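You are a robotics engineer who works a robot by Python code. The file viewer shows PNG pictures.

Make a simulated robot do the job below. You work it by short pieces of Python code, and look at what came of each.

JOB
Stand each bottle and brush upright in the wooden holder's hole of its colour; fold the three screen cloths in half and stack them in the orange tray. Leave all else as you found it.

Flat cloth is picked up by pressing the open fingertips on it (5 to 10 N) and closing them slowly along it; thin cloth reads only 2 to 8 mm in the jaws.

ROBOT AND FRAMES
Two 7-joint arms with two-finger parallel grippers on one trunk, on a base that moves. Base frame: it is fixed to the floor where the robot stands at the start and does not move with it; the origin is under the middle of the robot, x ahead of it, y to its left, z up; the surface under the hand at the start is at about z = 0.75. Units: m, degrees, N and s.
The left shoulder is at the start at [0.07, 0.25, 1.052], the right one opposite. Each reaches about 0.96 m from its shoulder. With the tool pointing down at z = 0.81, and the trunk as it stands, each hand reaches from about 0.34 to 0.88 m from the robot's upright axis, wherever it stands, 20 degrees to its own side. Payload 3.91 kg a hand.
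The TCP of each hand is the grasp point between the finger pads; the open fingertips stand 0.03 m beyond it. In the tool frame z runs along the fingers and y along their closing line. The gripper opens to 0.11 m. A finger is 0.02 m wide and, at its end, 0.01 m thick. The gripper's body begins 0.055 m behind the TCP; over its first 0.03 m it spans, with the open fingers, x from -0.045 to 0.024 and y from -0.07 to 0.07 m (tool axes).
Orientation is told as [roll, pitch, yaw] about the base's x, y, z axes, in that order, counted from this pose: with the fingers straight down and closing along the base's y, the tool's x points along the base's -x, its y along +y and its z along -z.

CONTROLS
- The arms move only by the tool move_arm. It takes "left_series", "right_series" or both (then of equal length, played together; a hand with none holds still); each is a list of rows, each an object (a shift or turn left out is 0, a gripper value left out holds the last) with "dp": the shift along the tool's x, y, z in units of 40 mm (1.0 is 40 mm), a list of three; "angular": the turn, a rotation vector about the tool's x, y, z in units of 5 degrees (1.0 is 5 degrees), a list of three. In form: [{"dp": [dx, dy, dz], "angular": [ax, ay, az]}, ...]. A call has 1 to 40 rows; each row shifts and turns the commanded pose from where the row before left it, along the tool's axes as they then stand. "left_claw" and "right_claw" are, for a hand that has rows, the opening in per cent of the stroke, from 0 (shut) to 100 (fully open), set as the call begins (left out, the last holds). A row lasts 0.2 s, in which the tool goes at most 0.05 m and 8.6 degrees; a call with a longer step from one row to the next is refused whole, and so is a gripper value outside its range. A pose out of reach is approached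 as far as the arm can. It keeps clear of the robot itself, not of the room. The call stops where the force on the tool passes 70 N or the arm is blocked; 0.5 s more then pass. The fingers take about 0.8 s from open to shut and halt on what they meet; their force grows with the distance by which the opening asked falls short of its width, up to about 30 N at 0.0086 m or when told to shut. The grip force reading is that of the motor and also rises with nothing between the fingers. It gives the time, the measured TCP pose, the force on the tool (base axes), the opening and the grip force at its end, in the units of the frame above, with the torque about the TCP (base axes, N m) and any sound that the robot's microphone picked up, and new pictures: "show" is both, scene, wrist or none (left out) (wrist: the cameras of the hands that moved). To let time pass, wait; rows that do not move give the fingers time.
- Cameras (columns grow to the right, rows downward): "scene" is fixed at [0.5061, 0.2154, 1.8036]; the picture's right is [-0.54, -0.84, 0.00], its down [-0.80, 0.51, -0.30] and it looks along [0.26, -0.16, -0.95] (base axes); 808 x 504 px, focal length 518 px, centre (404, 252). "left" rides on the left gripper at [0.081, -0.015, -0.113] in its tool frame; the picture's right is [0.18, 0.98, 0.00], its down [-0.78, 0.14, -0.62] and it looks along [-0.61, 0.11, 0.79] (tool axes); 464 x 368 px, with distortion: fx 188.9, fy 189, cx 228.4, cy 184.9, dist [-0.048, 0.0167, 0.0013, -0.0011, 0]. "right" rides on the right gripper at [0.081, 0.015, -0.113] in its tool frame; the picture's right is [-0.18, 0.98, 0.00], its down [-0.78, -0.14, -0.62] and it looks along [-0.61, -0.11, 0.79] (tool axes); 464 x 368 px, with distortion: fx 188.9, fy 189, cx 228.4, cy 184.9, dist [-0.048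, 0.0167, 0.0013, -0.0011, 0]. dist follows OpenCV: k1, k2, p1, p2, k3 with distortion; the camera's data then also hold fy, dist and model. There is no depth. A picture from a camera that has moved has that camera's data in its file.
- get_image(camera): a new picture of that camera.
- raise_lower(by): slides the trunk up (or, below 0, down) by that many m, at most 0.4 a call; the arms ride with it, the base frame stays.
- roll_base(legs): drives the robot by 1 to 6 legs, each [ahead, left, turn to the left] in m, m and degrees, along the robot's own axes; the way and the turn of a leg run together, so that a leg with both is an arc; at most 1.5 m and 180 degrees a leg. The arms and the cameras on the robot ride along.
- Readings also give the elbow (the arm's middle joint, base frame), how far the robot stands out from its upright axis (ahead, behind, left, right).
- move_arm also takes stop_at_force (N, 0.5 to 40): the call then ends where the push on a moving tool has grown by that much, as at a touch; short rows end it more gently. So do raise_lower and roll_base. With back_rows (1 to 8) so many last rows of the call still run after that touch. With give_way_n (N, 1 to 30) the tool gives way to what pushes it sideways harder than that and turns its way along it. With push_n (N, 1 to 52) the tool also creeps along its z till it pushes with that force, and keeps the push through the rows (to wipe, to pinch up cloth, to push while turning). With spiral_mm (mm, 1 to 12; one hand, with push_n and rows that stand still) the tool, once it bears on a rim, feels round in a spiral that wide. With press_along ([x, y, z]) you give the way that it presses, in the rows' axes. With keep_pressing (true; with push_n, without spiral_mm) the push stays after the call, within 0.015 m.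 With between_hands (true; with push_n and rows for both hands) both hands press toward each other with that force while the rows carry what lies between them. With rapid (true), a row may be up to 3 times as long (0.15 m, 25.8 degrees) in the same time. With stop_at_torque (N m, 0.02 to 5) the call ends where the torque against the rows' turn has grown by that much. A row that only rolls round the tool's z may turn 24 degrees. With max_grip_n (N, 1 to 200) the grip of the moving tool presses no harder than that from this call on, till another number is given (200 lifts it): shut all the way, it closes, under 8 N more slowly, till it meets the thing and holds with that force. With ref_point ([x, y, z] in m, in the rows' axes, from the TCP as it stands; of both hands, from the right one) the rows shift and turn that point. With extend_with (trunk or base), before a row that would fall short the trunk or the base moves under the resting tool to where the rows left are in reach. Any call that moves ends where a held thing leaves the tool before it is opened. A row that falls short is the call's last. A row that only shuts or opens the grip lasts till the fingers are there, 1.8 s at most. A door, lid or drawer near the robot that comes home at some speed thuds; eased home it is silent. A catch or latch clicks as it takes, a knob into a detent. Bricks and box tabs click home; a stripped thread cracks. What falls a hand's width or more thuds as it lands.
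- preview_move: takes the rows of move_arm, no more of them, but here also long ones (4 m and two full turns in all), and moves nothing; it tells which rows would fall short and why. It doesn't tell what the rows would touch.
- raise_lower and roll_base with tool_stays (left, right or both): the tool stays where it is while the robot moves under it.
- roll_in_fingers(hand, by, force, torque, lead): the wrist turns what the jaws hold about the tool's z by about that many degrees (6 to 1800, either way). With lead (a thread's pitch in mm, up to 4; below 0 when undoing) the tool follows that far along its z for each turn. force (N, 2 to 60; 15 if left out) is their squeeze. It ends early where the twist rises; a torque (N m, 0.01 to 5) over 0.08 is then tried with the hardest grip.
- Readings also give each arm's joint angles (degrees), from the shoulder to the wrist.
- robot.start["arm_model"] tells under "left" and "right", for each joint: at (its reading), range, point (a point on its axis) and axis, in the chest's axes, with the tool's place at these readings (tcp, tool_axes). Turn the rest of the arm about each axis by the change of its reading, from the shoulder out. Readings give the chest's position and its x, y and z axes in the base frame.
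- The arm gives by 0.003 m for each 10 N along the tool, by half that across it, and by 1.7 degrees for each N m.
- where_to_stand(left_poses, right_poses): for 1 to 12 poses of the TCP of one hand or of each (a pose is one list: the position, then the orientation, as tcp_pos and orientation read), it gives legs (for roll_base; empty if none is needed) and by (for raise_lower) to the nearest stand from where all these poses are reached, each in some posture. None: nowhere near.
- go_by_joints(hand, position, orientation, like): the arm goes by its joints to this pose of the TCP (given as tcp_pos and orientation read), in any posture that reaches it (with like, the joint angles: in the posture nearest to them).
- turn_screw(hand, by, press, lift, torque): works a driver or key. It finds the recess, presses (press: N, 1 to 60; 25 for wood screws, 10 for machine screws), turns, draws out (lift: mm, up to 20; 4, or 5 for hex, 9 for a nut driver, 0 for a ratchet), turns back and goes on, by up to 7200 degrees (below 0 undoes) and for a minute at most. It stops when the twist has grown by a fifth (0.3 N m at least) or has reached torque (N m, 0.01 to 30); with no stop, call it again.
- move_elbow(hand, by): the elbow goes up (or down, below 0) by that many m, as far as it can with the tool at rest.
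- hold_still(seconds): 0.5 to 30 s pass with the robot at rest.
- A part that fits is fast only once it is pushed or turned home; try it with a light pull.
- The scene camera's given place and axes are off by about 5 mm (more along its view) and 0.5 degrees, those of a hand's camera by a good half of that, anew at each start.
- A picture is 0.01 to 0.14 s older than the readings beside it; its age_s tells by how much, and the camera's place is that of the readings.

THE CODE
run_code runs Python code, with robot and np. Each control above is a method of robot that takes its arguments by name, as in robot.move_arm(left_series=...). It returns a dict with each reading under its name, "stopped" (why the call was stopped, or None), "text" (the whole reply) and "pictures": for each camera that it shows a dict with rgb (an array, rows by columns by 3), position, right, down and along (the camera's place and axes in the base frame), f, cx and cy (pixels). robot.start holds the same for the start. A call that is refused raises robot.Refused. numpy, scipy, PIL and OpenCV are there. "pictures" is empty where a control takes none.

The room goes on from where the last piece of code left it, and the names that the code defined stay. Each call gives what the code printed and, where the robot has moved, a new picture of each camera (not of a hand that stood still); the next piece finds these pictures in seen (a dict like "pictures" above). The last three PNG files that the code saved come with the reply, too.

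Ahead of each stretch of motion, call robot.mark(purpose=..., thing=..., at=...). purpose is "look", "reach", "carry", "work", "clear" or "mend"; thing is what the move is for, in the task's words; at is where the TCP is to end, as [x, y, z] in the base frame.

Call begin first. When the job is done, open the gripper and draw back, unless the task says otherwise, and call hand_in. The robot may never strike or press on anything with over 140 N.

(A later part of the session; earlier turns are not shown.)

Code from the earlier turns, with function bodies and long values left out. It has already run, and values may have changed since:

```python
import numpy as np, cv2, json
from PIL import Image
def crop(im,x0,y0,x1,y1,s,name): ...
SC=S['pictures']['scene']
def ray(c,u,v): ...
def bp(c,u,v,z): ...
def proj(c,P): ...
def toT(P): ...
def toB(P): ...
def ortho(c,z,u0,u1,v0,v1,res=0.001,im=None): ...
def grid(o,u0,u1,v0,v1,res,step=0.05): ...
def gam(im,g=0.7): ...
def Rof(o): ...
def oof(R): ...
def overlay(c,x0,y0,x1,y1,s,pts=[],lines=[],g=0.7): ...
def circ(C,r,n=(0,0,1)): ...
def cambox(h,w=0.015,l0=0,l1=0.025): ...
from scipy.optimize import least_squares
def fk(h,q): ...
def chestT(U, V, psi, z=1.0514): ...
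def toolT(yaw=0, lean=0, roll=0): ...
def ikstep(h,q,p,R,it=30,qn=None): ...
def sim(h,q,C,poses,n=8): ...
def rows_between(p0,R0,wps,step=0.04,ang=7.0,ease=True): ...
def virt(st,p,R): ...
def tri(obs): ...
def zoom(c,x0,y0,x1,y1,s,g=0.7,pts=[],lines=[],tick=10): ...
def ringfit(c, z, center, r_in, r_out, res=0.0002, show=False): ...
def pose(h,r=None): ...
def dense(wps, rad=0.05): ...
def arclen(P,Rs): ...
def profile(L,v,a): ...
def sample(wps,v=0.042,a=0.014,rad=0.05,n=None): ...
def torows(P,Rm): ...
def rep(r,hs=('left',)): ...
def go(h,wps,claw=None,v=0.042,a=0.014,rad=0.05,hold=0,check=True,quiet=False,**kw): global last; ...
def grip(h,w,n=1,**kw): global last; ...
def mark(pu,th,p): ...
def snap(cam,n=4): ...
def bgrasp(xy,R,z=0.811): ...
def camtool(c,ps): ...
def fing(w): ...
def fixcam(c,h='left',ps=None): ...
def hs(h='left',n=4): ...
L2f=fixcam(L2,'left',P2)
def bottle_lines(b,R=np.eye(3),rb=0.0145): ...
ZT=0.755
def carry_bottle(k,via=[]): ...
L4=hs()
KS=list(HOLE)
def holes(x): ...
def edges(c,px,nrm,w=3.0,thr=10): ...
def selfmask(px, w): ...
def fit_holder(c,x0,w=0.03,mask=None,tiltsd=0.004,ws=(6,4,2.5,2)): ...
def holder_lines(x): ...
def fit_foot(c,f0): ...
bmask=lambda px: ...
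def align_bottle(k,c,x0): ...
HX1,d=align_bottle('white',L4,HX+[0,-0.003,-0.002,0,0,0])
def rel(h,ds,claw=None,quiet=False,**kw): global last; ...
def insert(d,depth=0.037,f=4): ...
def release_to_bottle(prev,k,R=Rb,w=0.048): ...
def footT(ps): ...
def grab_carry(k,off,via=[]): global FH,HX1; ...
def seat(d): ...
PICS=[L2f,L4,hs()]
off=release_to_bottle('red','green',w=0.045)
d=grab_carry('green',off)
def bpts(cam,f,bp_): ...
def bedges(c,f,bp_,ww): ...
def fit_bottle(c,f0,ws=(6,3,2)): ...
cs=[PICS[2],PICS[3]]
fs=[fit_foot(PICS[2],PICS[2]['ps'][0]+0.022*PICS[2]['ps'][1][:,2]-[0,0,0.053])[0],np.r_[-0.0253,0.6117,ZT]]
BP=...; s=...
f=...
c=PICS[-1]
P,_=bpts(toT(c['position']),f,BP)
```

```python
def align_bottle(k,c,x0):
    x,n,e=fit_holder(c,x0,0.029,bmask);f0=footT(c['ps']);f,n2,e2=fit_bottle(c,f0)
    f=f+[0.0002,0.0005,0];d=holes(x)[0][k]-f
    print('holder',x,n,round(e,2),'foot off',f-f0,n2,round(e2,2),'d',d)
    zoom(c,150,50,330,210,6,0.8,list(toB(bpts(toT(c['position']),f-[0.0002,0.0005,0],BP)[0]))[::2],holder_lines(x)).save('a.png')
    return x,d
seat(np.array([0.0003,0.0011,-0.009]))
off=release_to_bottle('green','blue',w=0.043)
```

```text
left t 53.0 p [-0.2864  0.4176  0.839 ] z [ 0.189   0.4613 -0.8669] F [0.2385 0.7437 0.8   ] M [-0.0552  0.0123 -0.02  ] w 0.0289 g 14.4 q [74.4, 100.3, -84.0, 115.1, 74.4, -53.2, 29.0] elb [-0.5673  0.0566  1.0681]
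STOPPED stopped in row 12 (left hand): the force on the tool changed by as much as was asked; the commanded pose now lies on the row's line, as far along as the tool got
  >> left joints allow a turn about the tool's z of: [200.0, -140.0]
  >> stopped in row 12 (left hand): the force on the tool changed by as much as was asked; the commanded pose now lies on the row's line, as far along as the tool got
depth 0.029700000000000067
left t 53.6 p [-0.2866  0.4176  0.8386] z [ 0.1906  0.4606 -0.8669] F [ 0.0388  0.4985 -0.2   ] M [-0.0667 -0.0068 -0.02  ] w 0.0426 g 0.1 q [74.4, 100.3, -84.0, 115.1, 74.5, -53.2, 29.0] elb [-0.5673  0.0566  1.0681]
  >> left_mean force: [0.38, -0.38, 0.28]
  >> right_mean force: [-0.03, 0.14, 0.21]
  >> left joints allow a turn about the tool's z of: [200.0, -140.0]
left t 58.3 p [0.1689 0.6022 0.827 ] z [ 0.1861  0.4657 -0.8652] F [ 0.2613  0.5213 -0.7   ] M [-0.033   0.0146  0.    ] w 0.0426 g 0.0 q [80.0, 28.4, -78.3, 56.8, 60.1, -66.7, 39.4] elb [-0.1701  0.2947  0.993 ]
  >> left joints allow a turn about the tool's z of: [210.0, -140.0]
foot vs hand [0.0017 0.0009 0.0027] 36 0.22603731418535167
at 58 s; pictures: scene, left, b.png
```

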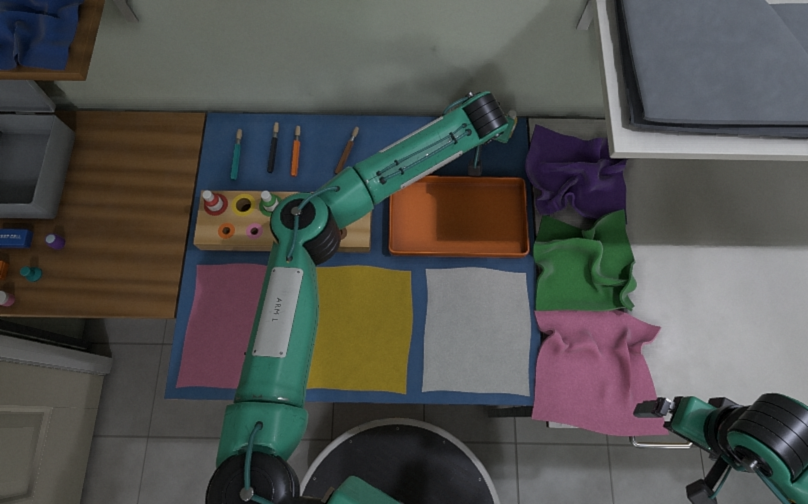

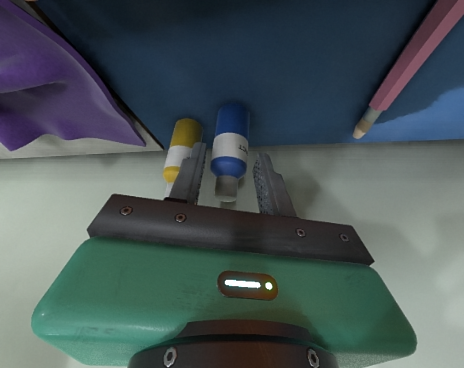

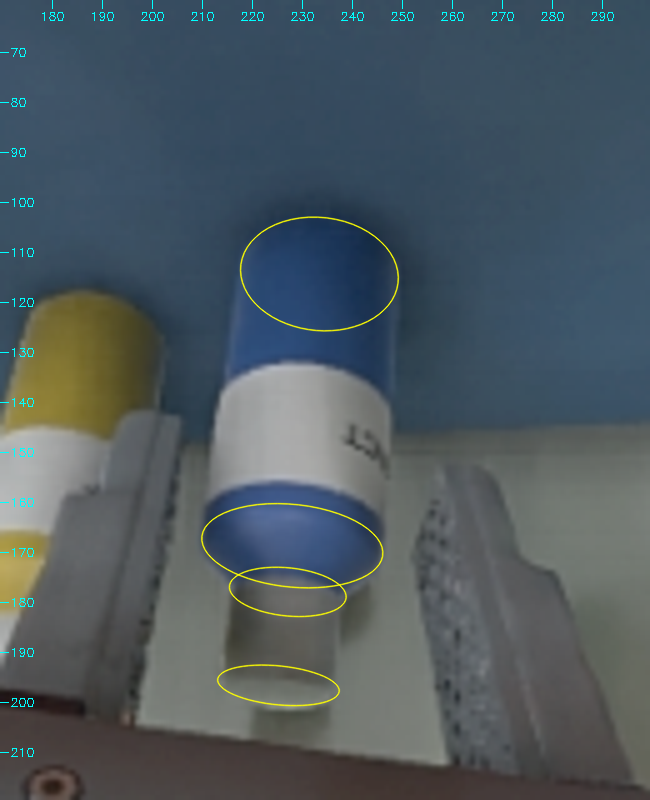

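```python
d=grab_carry('blue',np.array([0.0005,0.001,0]))
PICS.append(hs())
```

```text
left t 59.6 p [0.169  0.6026 0.8268] z [ 0.1842  0.4632 -0.8669] F [0.4997 1.265  0.    ] M [-0.0637  0.007  -0.03  ] w 0.0289 g 12.3 q [80.1, 28.3, -78.2, 56.5, 60.2, -66.8, 39.1] elb [-0.1695  0.2951  0.993 ]
  >> left_mean force: [0.47, -0.8, -0.16]
  >> right_mean force: [0.14, 0.26, 0.24]
  >> left joints allow a turn about the tool's z of: [210.0, -140.0]
left t 63.1 p [-0.2299  0.4136  0.8732] z [ 0.191   0.4638 -0.8651] F [ 0.024   1.0814 -0.9   ] M [-0.1166 -0.003  -0.03  ] w 0.0289 g 14.5 q [70.7, 95.3, -73.9, 118.6, 72.6, -61.1, 36.9] elb [-0.5531  0.0882  1.0629]
  >> left joints allow a turn about the tool's z of: [210.0, -130.0]
holder [-0.2542  0.4269  0.7911  0.0097  0.0017 -0.0176] 760 0.37 foot off [ 0.      0.0003 -0.0002] 138 0.19 d [ 0.0005  0.0022 -0.0102]
at 63 s; pictures: scene, left, a.png
```

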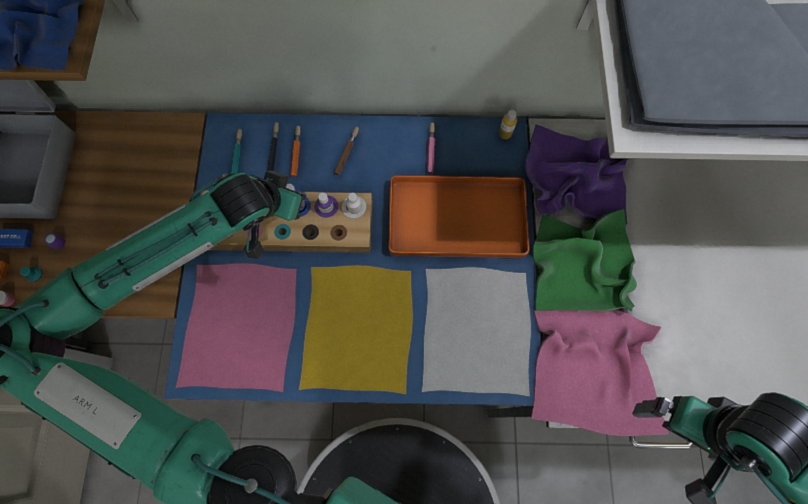

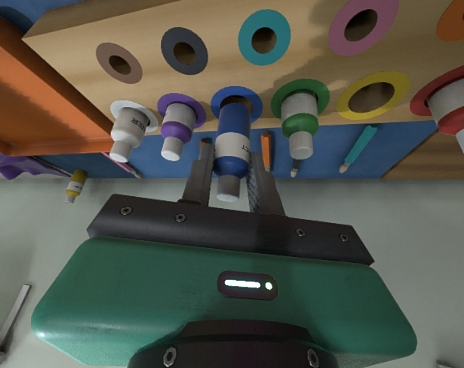

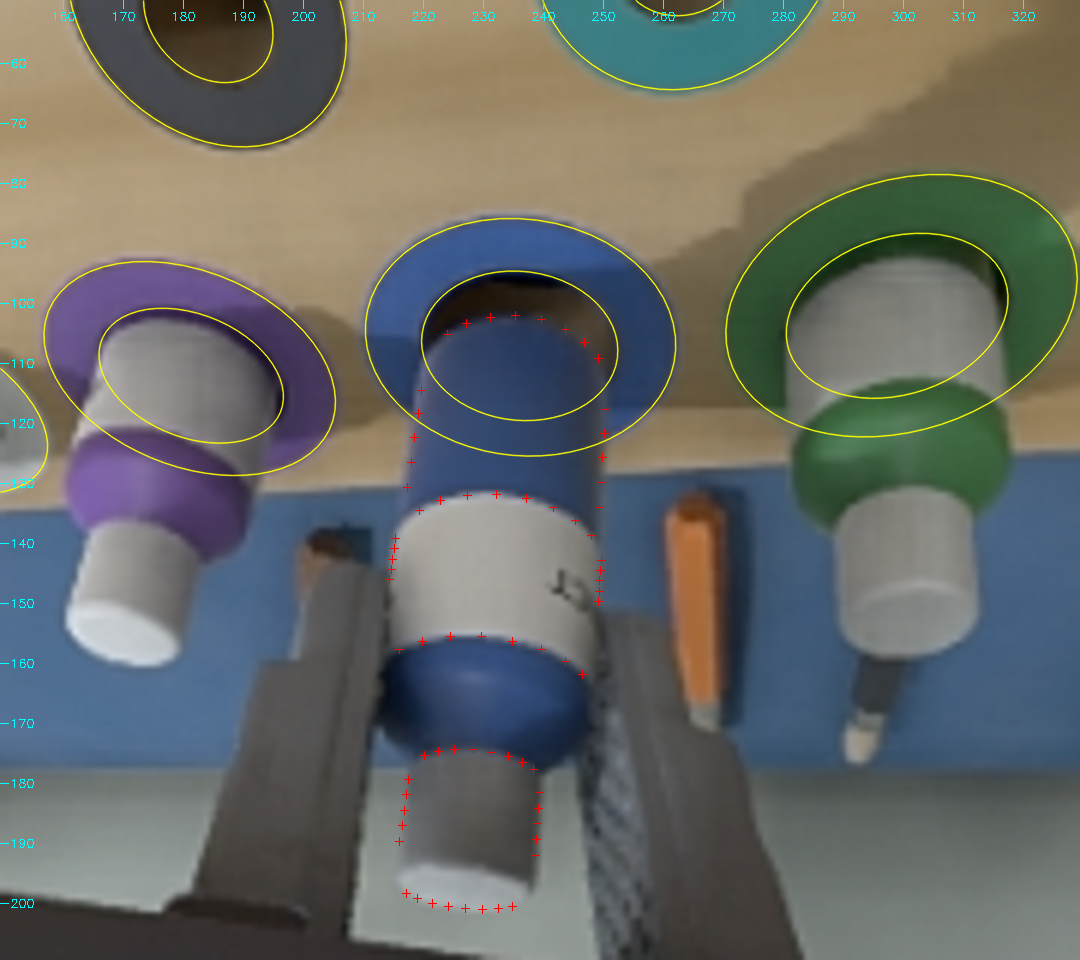

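```python
seat(d-[0.0002,0.0007,0])
off=release_to_bottle('blue','yellow',w=0.043)
```

```text
left t 66.3 p [-0.2299  0.4149  0.8341] z [ 0.1915  0.4652 -0.8643] F [0.6605 1.0118 0.4   ] M [-0.082   0.0545  0.    ] w 0.0289 g 14.6 q [67.1, 94.5, -76.7, 117.8, 68.4, -55.8, 39.3] elb [-0.5502  0.0932  1.06  ]
STOPPED stopped in row 12 (left hand): the force on the tool changed by as much as was asked; the commanded pose now lies on the row's line, as far along as the tool got
  >> left joints allow a turn about the tool's z of: [210.0, -130.0]
  >> stopped in row 12 (left hand): the force on the tool changed by as much as was asked; the commanded pose now lies on the row's line, as far along as the tool got
depth 0.02894817749867218
left t 67.6 p [-0.2291  0.415   0.8335] z [ 0.191   0.4638 -0.8651] F [ 0.3229  0.7973 -0.1   ] M [-0.1073  0.0384 -0.01  ] w 0.0426 g 0.0 q [67.1, 94.3, -76.7, 117.8, 68.4, -55.8, 39.3] elb [-0.5496  0.0939  1.06  ]
  >> left_mean force: [0.5, -0.88, -0.18]
  >> right_mean force: [0.18, 0.25, 0.2]
  >> left joints allow a turn about the tool's z of: [210.0, -130.0]
left t 72.3 p [0.2201 0.6136 0.8266] z [ 0.1821  0.4673 -0.8651] F [ 0.1929  1.1886 -0.3   ] M [-0.1465  0.0254 -0.02  ] w 0.0426 g 0.0 q [79.6, 18.2, -73.0, 42.6, 56.5, -66.2, 34.2] elb [-0.1004  0.282   0.988 ]
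  >> left joints allow a turn about the tool's z of: [210.0, -140.0]
foot vs hand [0.0015 0.0027 0.0002] 48 0.16905421412341007
at 72 s; pictures: scene, left, b.png
```

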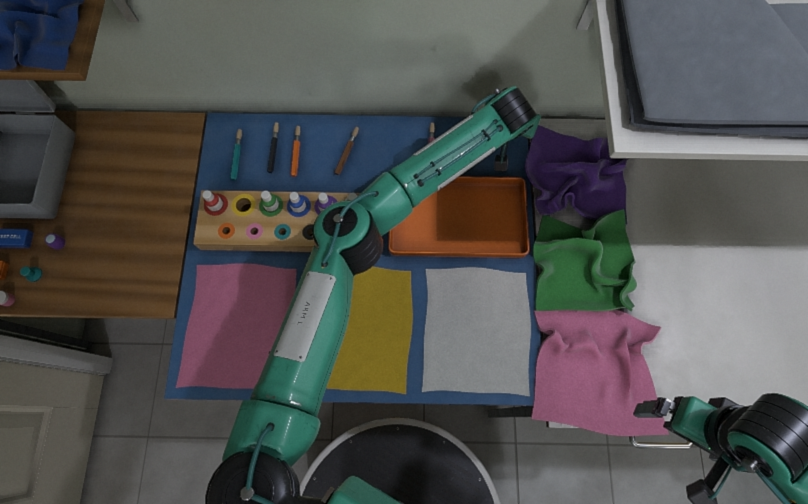

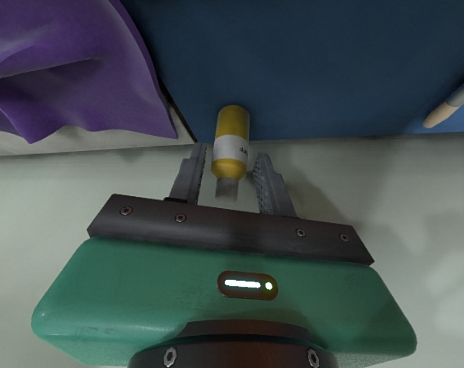

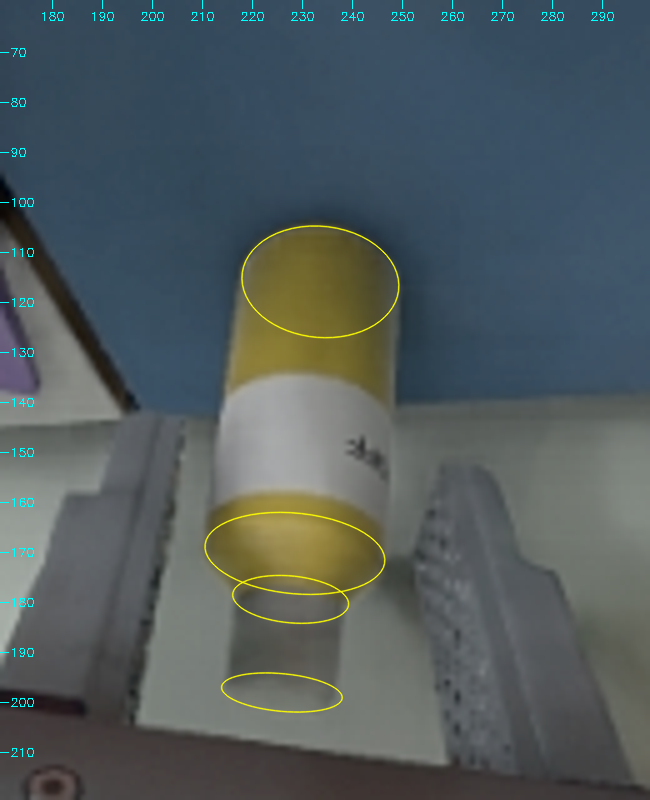

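```python
PICS.append(hs())
d=grab_carry('yellow',np.array([0.0008,0.0025,0]))
PICS.append(hs())
```

```text
left t 73.6 p [0.2204 0.6136 0.8268] z [ 0.1785  0.4655 -0.8668] F [0.3537 0.9354 0.1   ] M [-0.0874  0.063   0.    ] w 0.0289 g 11.6 q [79.7, 18.0, -73.0, 42.2, 56.6, -66.4, 33.9] elb [-0.0991  0.2816  0.989 ]
  >> left_mean force: [0.72, -0.82, -0.16]
  >> right_mean force: [0.02, 0.15, 0.19]
  >> left joints allow a turn about the tool's z of: [210.0, -140.0]
left t 78.6 p [-0.3468  0.4163  0.8721] z [ 0.1868  0.4605 -0.8678] F [-0.122   0.7517 -0.8   ] M [-0.0836 -0.0176 -0.04  ] w 0.0289 g 11.8 q [67.3, 107.0, -75.3, 112.0, 84.8, -52.1, 17.4] elb [-0.5795  0.0178  1.0949]
  >> left joints allow a turn about the tool's z of: [190.0, -150.0]
holder [-0.2543  0.4263  0.7908  0.0029  0.0048 -0.0144] 811 0.31 foot off [0.0003 0.0018 0.0008] 133 0.22 d [ 0.0009 -0.0007 -0.0099]
at 79 s; pictures: scene, left, a.png
```

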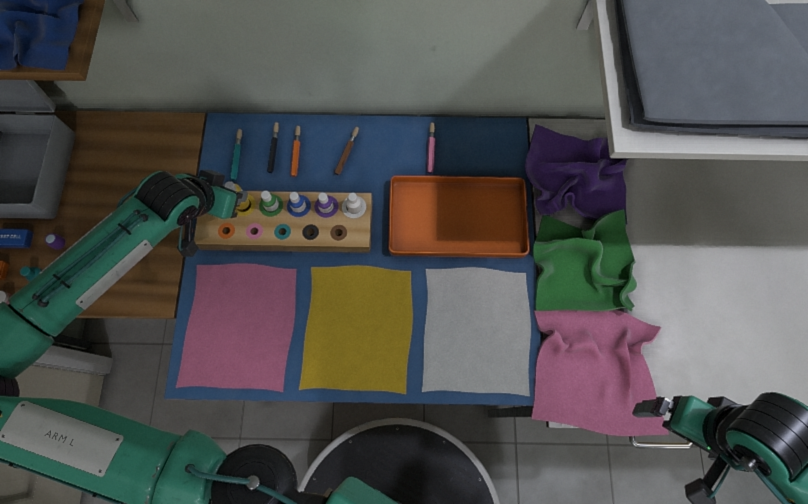

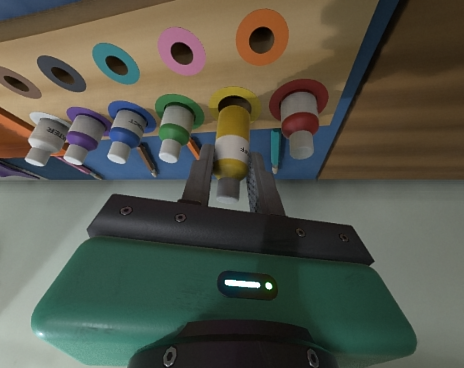

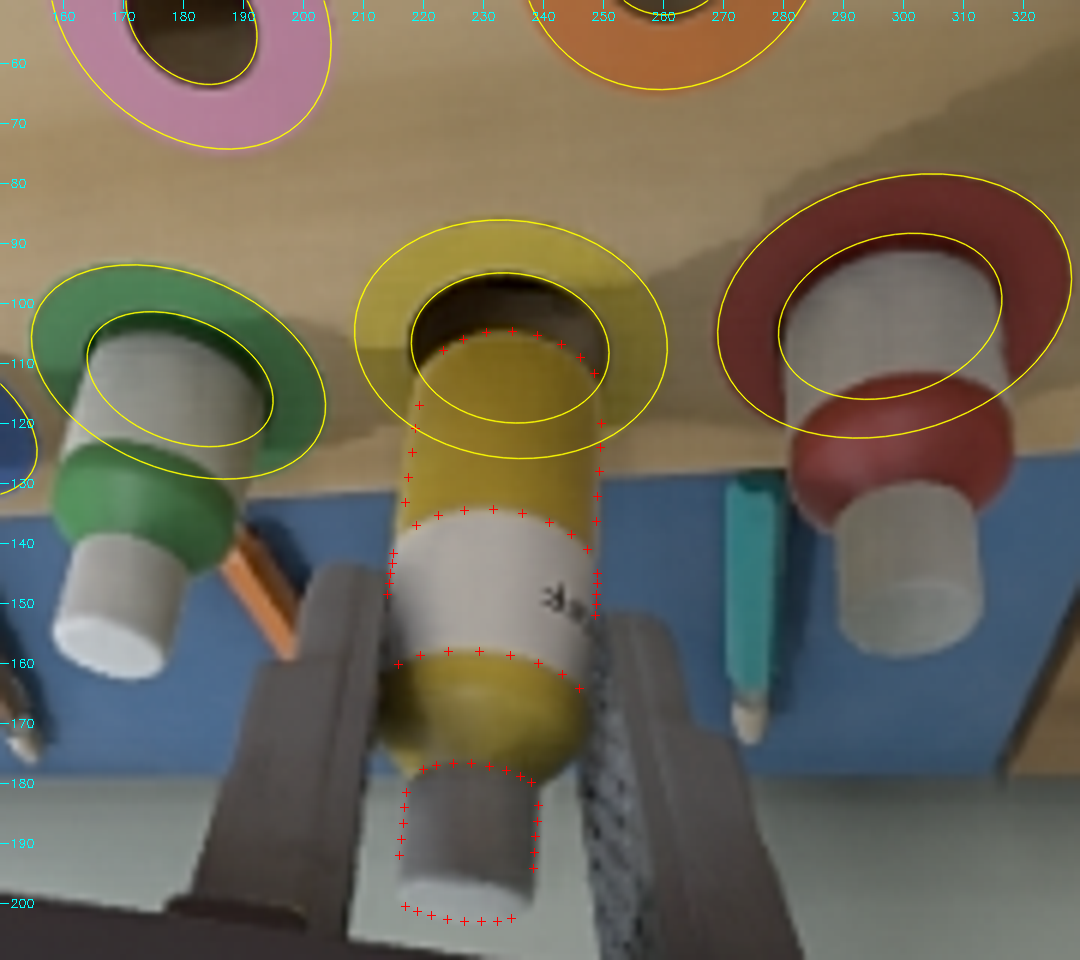

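```python
seat(d-[0.0002,0.0007,0])
mark('clear','yellow bottle',pose('left')[0]+[0,-0.01,0.06])
grip('left',0.043)
PICS.append(hs())
u0,u1,v0,v1=-0.45,0.12,0.47,0.72
os_=[grid(gam(ortho(c,0.758,u0,u1,v0,v1,0.0008),0.7),u0,u1,v0,v1,0.0008) for c in [SC,PICS[0],PICS[1],PICS[3],PICS[4],PICS[5],PICS[7],PICS[2]]]
Image.fromarray(np.vstack([np.hstack(os_[i:i+2]) for i in range(0,8,2)])).save('a.png')
```

```text
left t 82.0 p [-0.346   0.4152  0.8327] z [ 0.1902  0.4641 -0.8651] F [0.3617 1.2958 0.4   ] M [-0.0498  0.0039 -0.03  ] w 0.0289 g 15.8 q [64.6, 106.2, -79.2, 111.8, 81.6, -45.6, 19.4] elb [-0.5782  0.0248  1.0961]
STOPPED stopped in row 12 (left hand): the force on the tool changed by as much as was asked; the commanded pose now lies on the row's line, as far along as the tool got
  >> left joints allow a turn about the tool's z of: [190.0, -150.0]
  >> stopped in row 12 (left hand): the force on the tool changed by as much as was asked; the commanded pose now lies on the row's line, as far along as the tool got
depth 0.029469058905951084
left t 82.5 p [-0.3464  0.4152  0.8322] z [ 0.191   0.4638 -0.8651] F [ 0.0776  0.997  -0.5   ] M [-0.0997  0.0078 -0.03  ] w 0.0429 g 0.0 q [64.6, 106.2, -79.3, 111.7, 81.6, -45.6, 19.3] elb [-0.5778  0.0247  1.095 ]
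  >> left_mean force: [0.78, -0.63, -0.14]
  >> right_mean force: [-0.02, 0.18, 0.27]
  >> left joints allow a turn about the tool's z of: [190.0, -150.0]
at 83 s; pictures: scene, left, a.png
```

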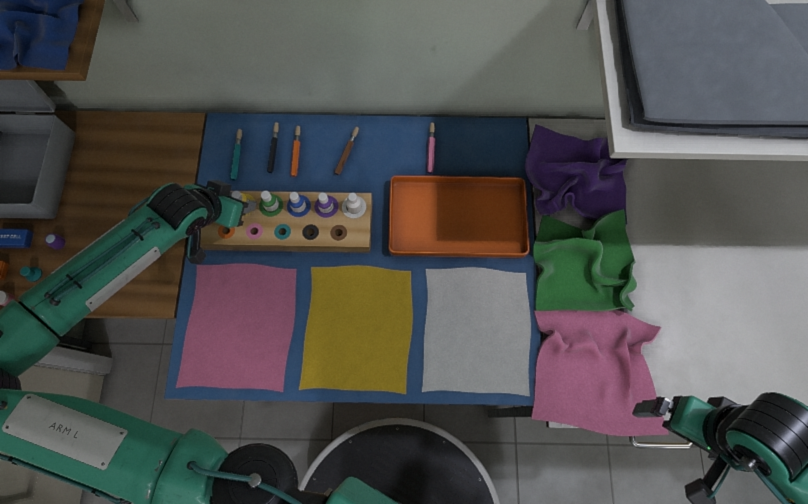

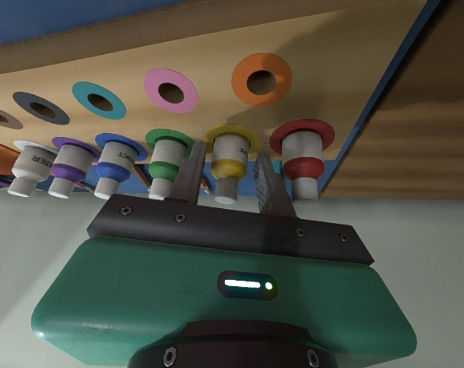

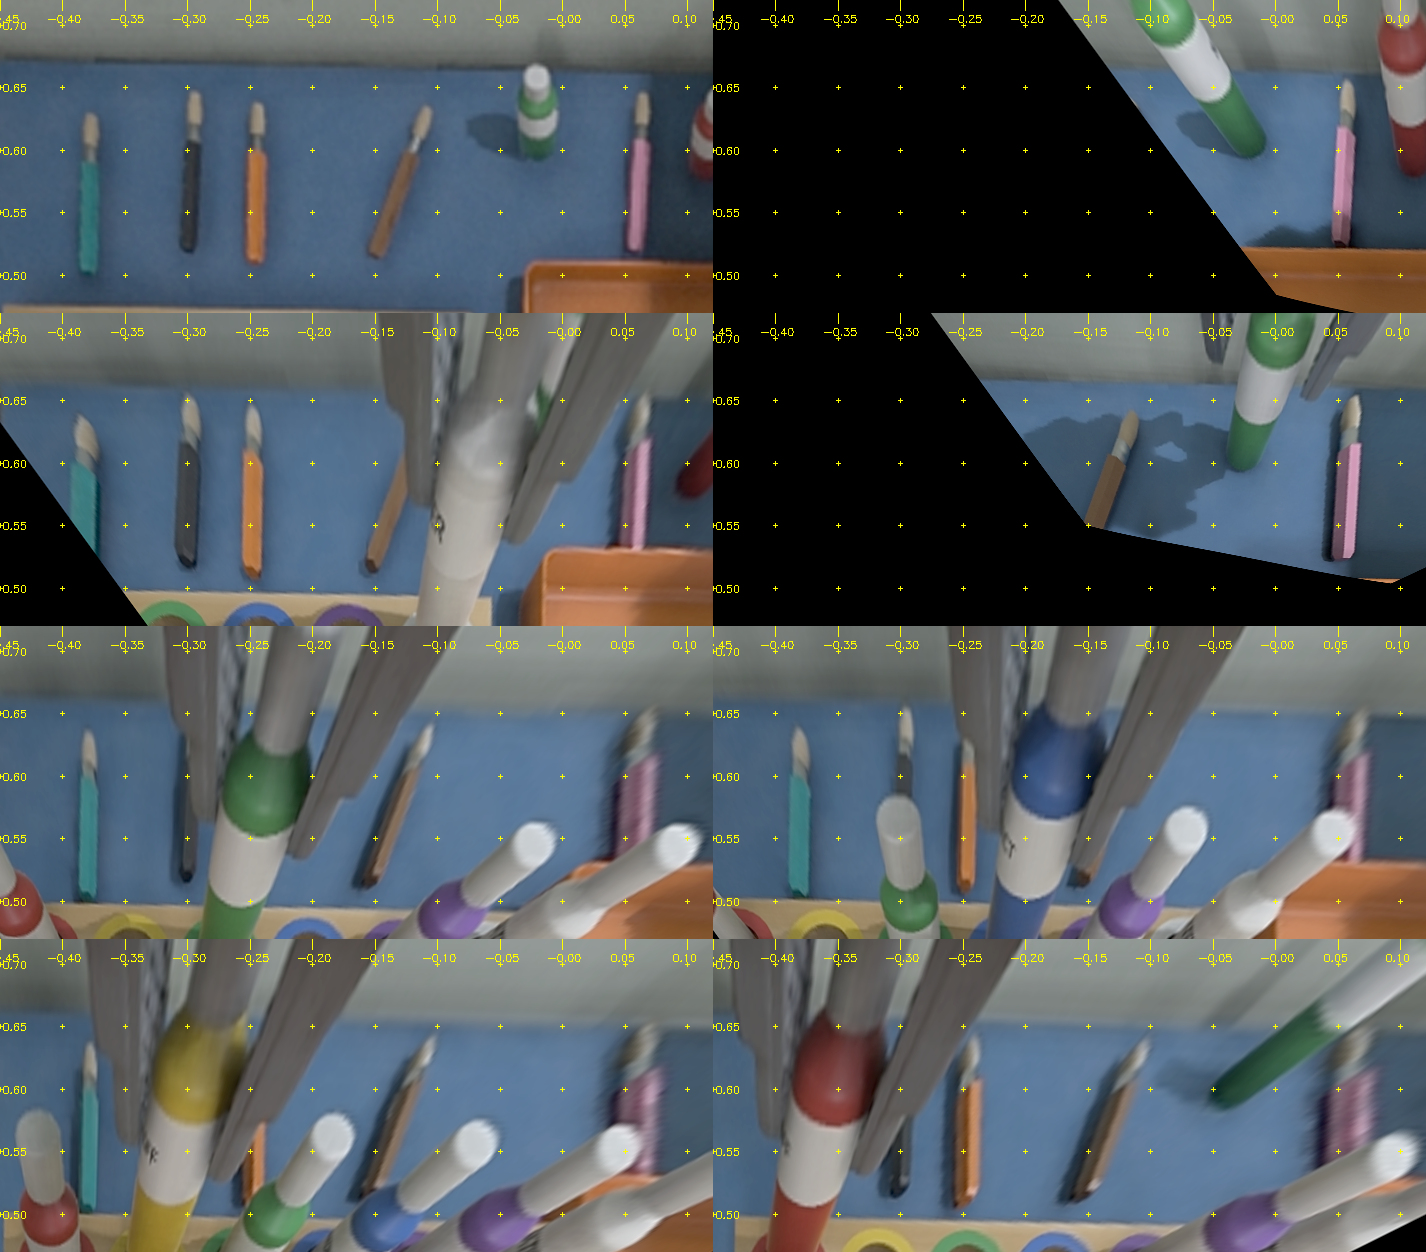

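```python
a=zoom(SC,560,0,620,50,10,0.7);b=zoom(PICS[5],0,275,60,368,7,0.7);c_=zoom(PICS[4],0,270,60,368,7,0.7)
W=Image.new('RGB',(1450,700));W.paste(a,(0,0));W.paste(b,(600,0));W.paste(c_,(1025,0));W.save('a.png')
zoom(PICS[3],60,0,200,160,7,0.7).save('b.png')
import glob;print(sorted(glob.glob('*'))[:60])
```

```text
['a.png', 'b.png', 'c.png', 'now.json', 'pics', 'printed.txt']
at 83 s; pictures: a.png, b.png
```

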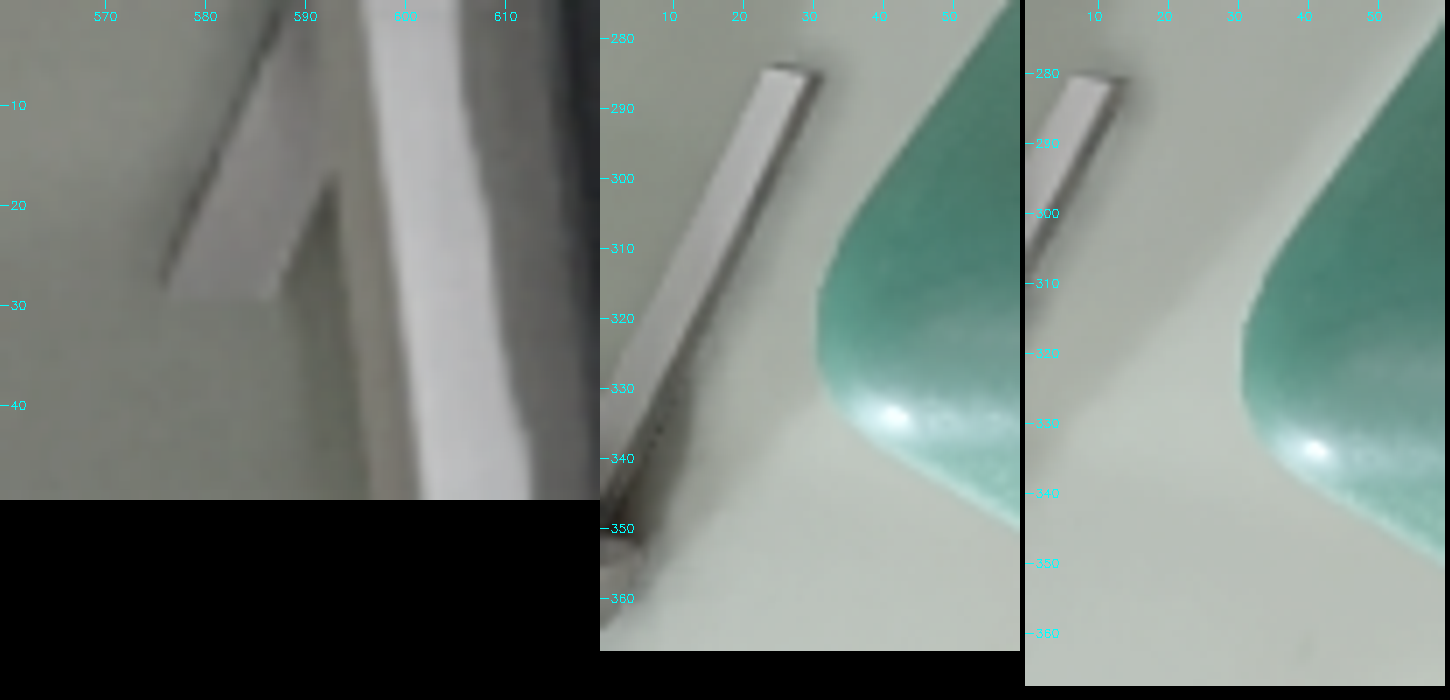

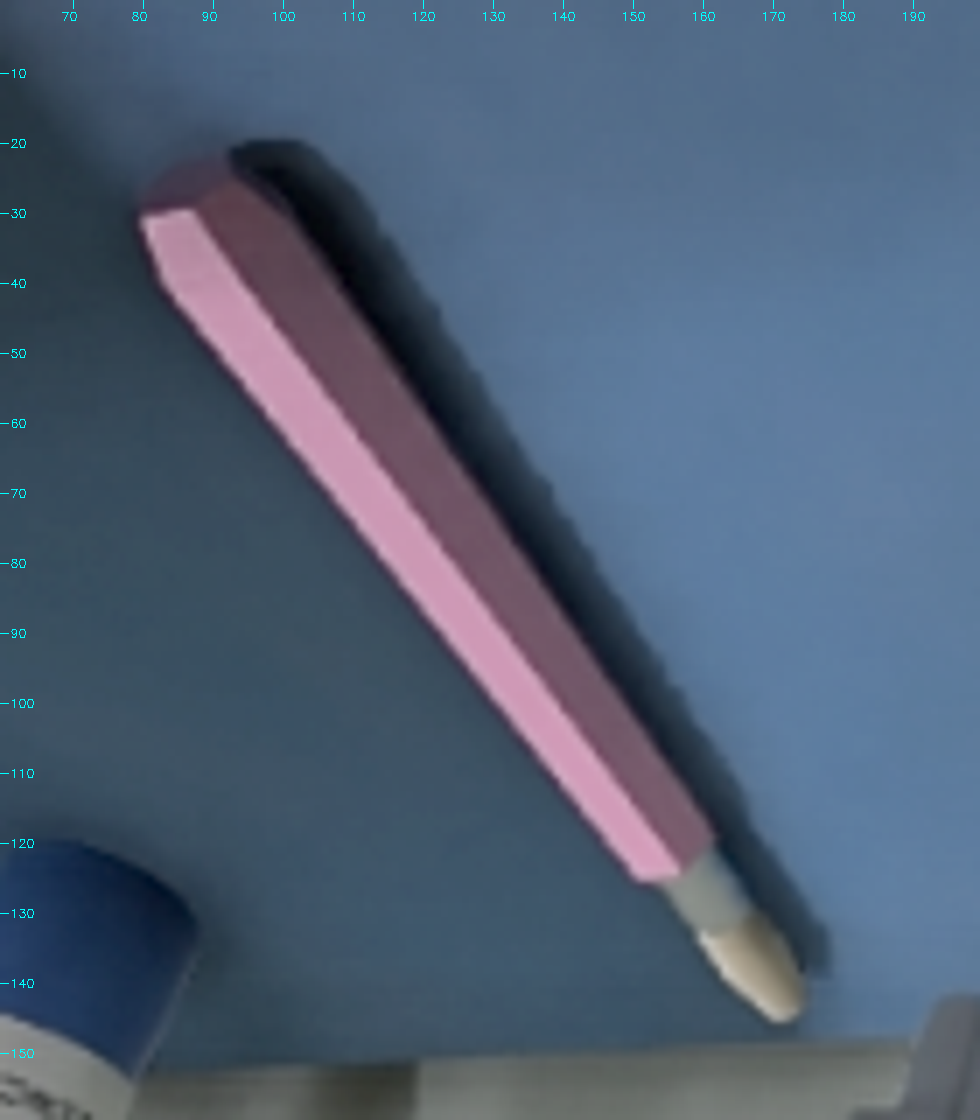

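```python
print('bracket',tri([(SC,576,29.3),(PICS[5],31,285)]),tri([(SC,586.5,29.3),(PICS[5],23,284.3)]),tri([(SC,576,29.3),(PICS[4],14.3,281)]))
BR={'teal':([-0.378,0.502],[-0.377,0.629]),'black':([-0.2995,0.519],[-0.294,0.647]),'orange':([-0.245,0.510],[-0.244,0.638]),'brown':([-0.149,0.515],[-0.107,0.635]),'pink':([0.0585,0.520],[0.0645,0.646])}
BR={k:(np.array(a)+[-0.002,0.002],np.array(b)+[-0.002,0.002]) for k,(a,b) in BR.items()}
BR['pink']=(BR['pink'][0]+[-0.003,0.001],BR['pink'][1]+[-0.003,0.001])
def box(x0,x1,y0,y1,z0,z1,st=0.008):
    g=[np.linspace(a,b,max(2,int((b-a)/st)+2)) for a,b in[(x0,x1),(y0,y1),(z0,z1)]]
    P=np.stack(np.meshgrid(*g,indexing='ij'),-1);m=np.zeros(P.shape[:3],bool);m[[0,-1]]=1;m[:,[0,-1]]=1;m[:,:,[0,-1]]=1;return P[m]
def toolpts(w,h='left'):
    sg=1 if h=='left' else -1
    al=np.array([-0.606,0.11*sg,0.788]);rt=np.array([0.179*sg,0.984,0]);dn=np.array([-0.775,0.141*sg,-0.616])
    cb=box(-0.013,0.013,-0.013,0.013,0,0.027,0.013);cam=np.array([0.081,-0.015*sg,-0.113])+cb[:,:1]*rt+cb[:,1:2]*dn-cb[:,2:]*al
    cam=np.vstack([cam,np.linspace([0.03,0,-0.14],[0.085,-0.015*sg,-0.125],6)])
    f=np.vstack([box(-0.01,0.01,w/2,w/2+0.01,0.005,0.03),box(-0.011,0.011,w/2,w/2+0.018,-0.055,0.005)])
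    t=np.linspace(0,2*np.pi,24)
    wr=np.vstack([np.stack([0.053*np.cos(t),0.053*np.sin(t),0*t+z],1) for z in(-0.16,-0.19,-0.22)]+[np.stack([0.042*np.cos(t),0.042*np.sin(t),0*t+z],1) for z in(-0.11,-0.135,-0.24)])
    return {'fing':np.vstack([f,f*[1,-1,1]]),'body':box(-0.046,0.025,-0.062,0.062,-0.11,-0.055,0.012),'cam':cam,'wrist':wr}
STAND=[]
def sdbox(P,lo,hi):
    q=np.maximum(np.array(lo)-P,P-np.array(hi));return np.linalg.norm(np.maximum(q,0),axis=1)+np.minimum(q.max(1),0)
def sdcyl(P,c,r,zt):
    a=np.linalg.norm(P[:,:2]-c[:2],axis=1)-r;b=P[:,2]-zt;return np.hypot(np.maximum(a,0),np.maximum(b,0))+np.minimum(np.maximum(a,b),0)
def obst(P):
    H=holes(HX1)[0]
    o={'table':P[:,2]-0.753,'wall':0.668-0.017*P[:,0]-P[:,1],'holder':sdbox(P,[-0.44,0.333,0.7],[-0.07,0.462,0.791]),
       'tray':sdbox(P,[-0.035,0.322,0.7],[0.268,0.503,0.783]),
       'bottles':np.min([np.minimum(sdcyl(P,H[k],0.016,0.825),sdcyl(P,H[k],0.011,0.845)) for k in KS[:6]],0)}
    if STAND:o['brushes']=np.min([sdcyl(P,H['b_'+k],0.011,0.89) for k in STAND],0)
    return o
def clear(wps,w,held=None,h='left',thr=0.02,start=None,**kw):
    P,Rs=dense([start or pose(h)]+list(wps),kw.get('rad',0.05));Rm=Rs.as_matrix();parts=toolpts(w,h)
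    if held is not None:parts['held']=held
    res={}
    for i in list(range(0,len(P),2))+[len(P)-1]:
        for k,q in parts.items():
            for o,dd in obst(P[i]+q@Rm[i].T).items():
                m=dd.min()
                if m<res.get((k,o),(9,))[0]:res[k,o]=(round(float(m),4),round(i/len(P),2))
    print('clearance',{k:v for k,v in res.items() if v[0]<thr})
ZB=0.752
def brush_pose(k,th,g=0.080,gap=0.002):
    a,b=BR[k];dv=(b-a)/np.linalg.norm(b-a);yaw=np.degrees(np.arctan2(*dv));R=toolT(yaw,-th)
    G=np.r_[a+g*dv,ZB+0.0065]
    s=(0.0065-gap-0.01*np.sin(np.radians(th)))/np.cos(np.radians(th))
    p=G-(0.03-s)*R[:,2]
    E=R.T@(np.r_[a,ZB+0.0065]-p);ax=R.T@np.r_[dv,0]
    return p,R,E,ax
def heldpts(E,ax): return np.vstack([circ(E+ax*s,0.007,ax)[::8] for s in np.linspace(0,0.128,12)])
p,R,E,ax=brush_pose('teal',7);print(p,E,ax)
p0,R0=pose('left')
w1=[(p0+[-0.003,-0.008,0.07],R0,0.03),(np.array([p[0]+0.005,0.53,0.90]),toolT(6,8),0.05),(p+[0,-0.012,0.045],R)]
clear(w1+[(p,R)],0.043)
def place_pose(k,E,ax,yaw,alpha,gap,X=None):
    h=holes(HX1 if X is None else X)[0]['b_'+k]
    th=np.degrees(np.arctan2(-ax[2],-ax[0]))
    R=toolT(yaw,90-th-alpha);up=R@ax
    return h+up*gap-R@E,R
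def brush_carry(k,p,R,E,ax,yaw,alpha,gap=0.008):
    q,Q=place_pose(k,E,ax,yaw,alpha,gap)
    y0=np.degrees(np.arctan2(R[1,1],-R[0,1]))
    return [(p+[0,-0.012,0.07],R,0.03),(np.array([0.6*p[0]+0.4*q[0],0.50,0.955]),toolT(0.5*(y0+yaw),25),0.07),(q+[0,0.002,0.075],toolT(yaw,72),0.04),(q,Q)]
w2=brush_carry('teal',p,R,E,ax,0,2);q,Q=w2[-1];print(q,Q@ax)
clear(w2,0.014,heldpts(E,ax),start=(p,R))
clear([(q-0.026*(Q@ax),Q)],0.014,start=(q,Q))
P,Rm=sample([pose('left')]+w1+[(p,R)]+w2,v=0.07,a=0.05,rad=0.02);print(len(P),robot.preview_move(left_series=torows(P,Rm))['text'])
```

```text
bracket (array([0.3118, 0.6731, 1.0296]), [0.0023, 0.0023]) (array([0.3311, 0.6703, 1.0307]), [0.0006, 0.0006]) (array([0.312 , 0.6736, 1.0292]), [0.0023, 0.0023])
[-0.3793  0.5873  0.785 ] [0.0794 0.     0.0364] [-0.9925  0.     -0.1219]
clearance {('fing', 'table'): (0.001, 0.99), ('fing', 'holder'): (0.0101, 0.0), ('fing', 'bottles'): (-0.001, 0.0), ('wrist', 'wall'): (0.0082, 0.99)}
[-0.2551  0.3448  0.8827] [-0.      0.0349  0.9994]
clearance {('fing', 'table'): (0.001, 0.0), ('wrist', 'wall'): (0.0082, 0.0), ('held', 'table'): (-0.0011, 0.0), ('held', 'holder'): (0.0074, 0.99)}
clearance {('cam', 'table'): (0.0151, 0.88)}
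15 every row is in reach
at 83 s; pictures: scene
```

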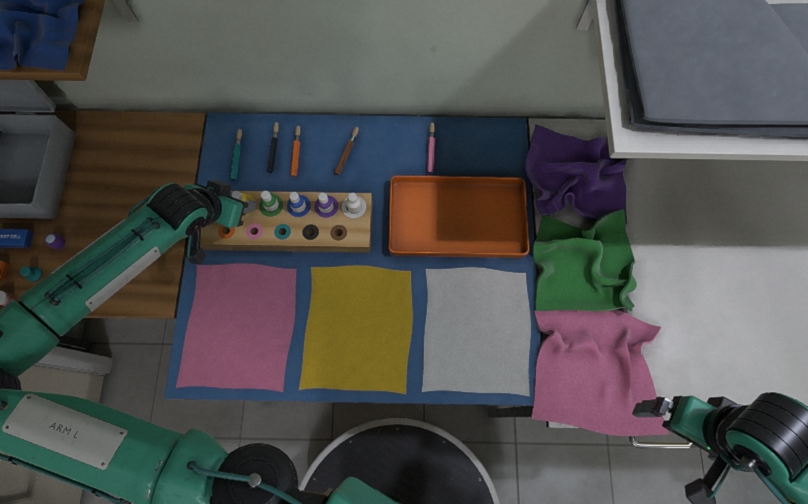

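```python
mark('reach','teal brush',p)
go('left',w1)
c=hs();B1=c
def brush_lines(E,ax,up=np.array([0,0,1.])):
    a=np.cross(ax,up);a/=np.linalg.norm(a);b=np.cross(a,ax);t=np.radians(np.arange(0,361,60))[:,None]
    hx=np.cos(t)*a+np.sin(t)*b
    return [toB(E+ax*s+r*hx) for s,r in[(0,0.0058),(0.004,0.0072),(0.087,0.0072),(0.103,0.005),(0.127,0.002)]]
def show_brush(c,k,name='a.png'):
    a,b=BR[k];dv=np.r_[(b-a)/np.linalg.norm(b-a),0]
    zoom(c,170,10,300,210,6,0.7,[],brush_lines(np.r_[a,ZB+0.0063],dv)).save(name)
show_brush(c,'teal')
```

```text
left t 85.0 p [-0.3782  0.5752  0.8303] z [ 0.0003 -0.1236 -0.9923] F [ 0.0228 -0.2224  0.    ] M [ 0.0307  0.0076 -0.01  ] w 0.0429 g 0.1 q [72.9, 66.6, -64.6, 48.4, 79.9, -99.5, 9.7] elb [-0.4247  0.2277  1.0089]
  >> left joints allow a turn about the tool's z of: [180.0, -160.0]
at 85 s; pictures: scene, left, a.png
```

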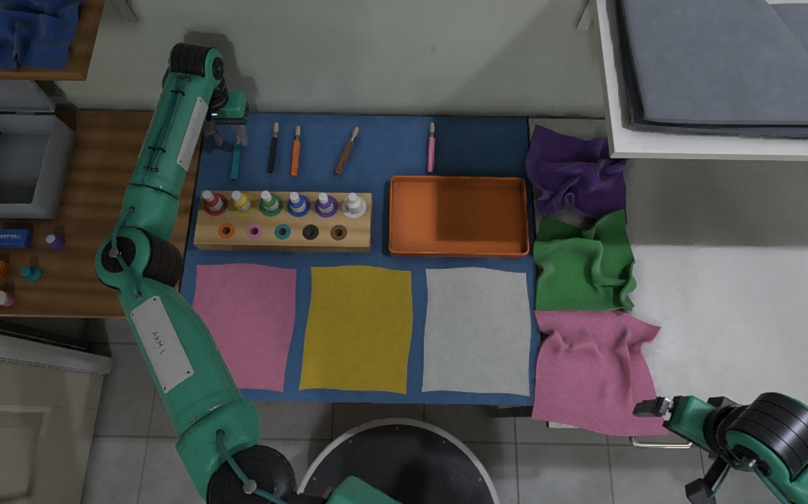

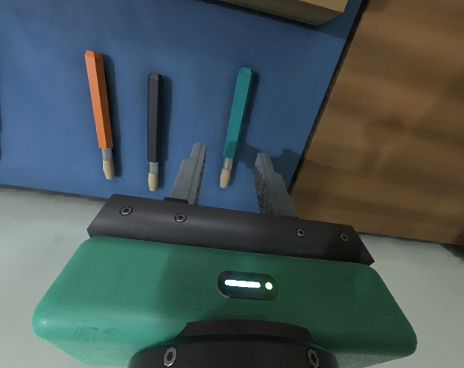

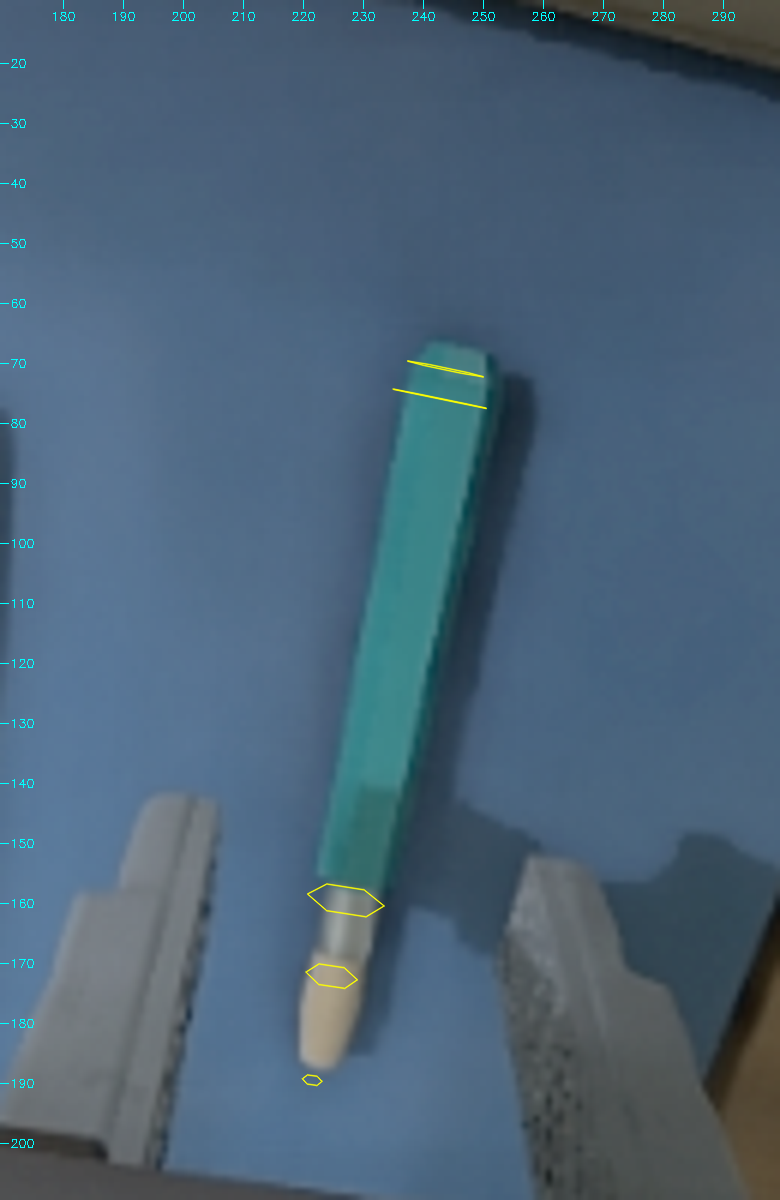

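```python
BD=np.array([0.0072,0.0052,0.0875,0.1275]) # corner radius, end radius, handle length, total length
def brush_model(c,E,ax,roll,bd=None,smax=0.083,ends=True):
    bd=BD if bd is None else bd
    cam=toT(c['position']);ax=ax/np.linalg.norm(ax)
    v=cam-E;v-=ax*(v@ax);v/=np.linalg.norm(v);sd=np.cross(ax,v)
    P=[];T=[];lab=[]
    for sg in(-1,1):
        for s in np.linspace(0.007,smax,16):P.append(E+ax*s+sg*bd[0]*sd);T.append(ax);lab.append(0)
    return np.array(P),np.array(T),v,sd
def handle_axis(c,E,ax,smax=0.083,ws=(5,3,2)):
    # returns plane-wise corrected E, ax (sideways only) and apparent radius
    E=np.array(E,float);ax=np.array(ax,float);r=BD[0]
    for ww in ws:
        bd=BD.copy();bd[0]=r;P,T,v,sd=brush_model(c,E,ax,0,bd,smax)
        px=proj(c,toB(P));tn=proj(c,toB(P+1e-4*T))-px;tn/=np.linalg.norm(tn,axis=1)[:,None];nr=np.stack([-tn[:,1],tn[:,0]],1)
        # chroma-based edges: ignore shadows
        im=c['rgb'].astype(np.float32)+6;cc=dict(c);cc['rgb']=np.dstack([300*im/im.sum(2,keepdims=True)])
        e,ok=edges(cc,px,nr,ww,2.5)
        def F(x):
            b=BD.copy();b[0]=x[2];return((proj(c,toB(brush_model(c,E+x[0]*sd,ax+x[1]*sd,0,b,smax)[0]))-e)*nr).sum(1)[ok]
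        s=least_squares(F,[0,0,r],loss='soft_l1',f_scale=0.3);E=E+s.x[0]*sd;ax=ax+s.x[1]*sd;ax/=np.linalg.norm(ax);r=s.x[2]
    return E,ax,r,ok.sum(),np.median(np.abs(s.fun))
u0,u1,v0,v1=-0.41,-0.22,0.48,0.68
Image.fromarray(grid(gam(ortho(B1,0.7585,u0,u1,v0,v1,0.00016),0.7),u0,u1,v0,v1,0.00016,0.01)).save('a.png')
for k in['teal','black','orange']:
    a,b=BR[k];print(k,handle_axis(B1,np.r_[a-[0.001,0.003],0.7585],np.r_[(b-a)/np.linalg.norm(b-a),0]))
```

```text
teal (array([-0.381 ,  0.501 ,  0.7585]), array([ 0.0211,  0.9998, -0.0012]), np.float64(0.006632861787429058), np.int64(30), np.float64(0.36927733418526676))
black (array([-0.303 ,  0.518 ,  0.7583]), array([0.049 , 0.9988, 0.0019]), np.float64(0.005892737447331994), np.int64(30), np.float64(0.10525528492642025))
orange (array([-0.2497,  0.509 ,  0.7575]), array([0.0161, 0.9999, 0.0049]), np.float64(0.007168372356418563), np.int64(32), np.float64(0.07902769413864469))
at 85 s; pictures: a.png
```

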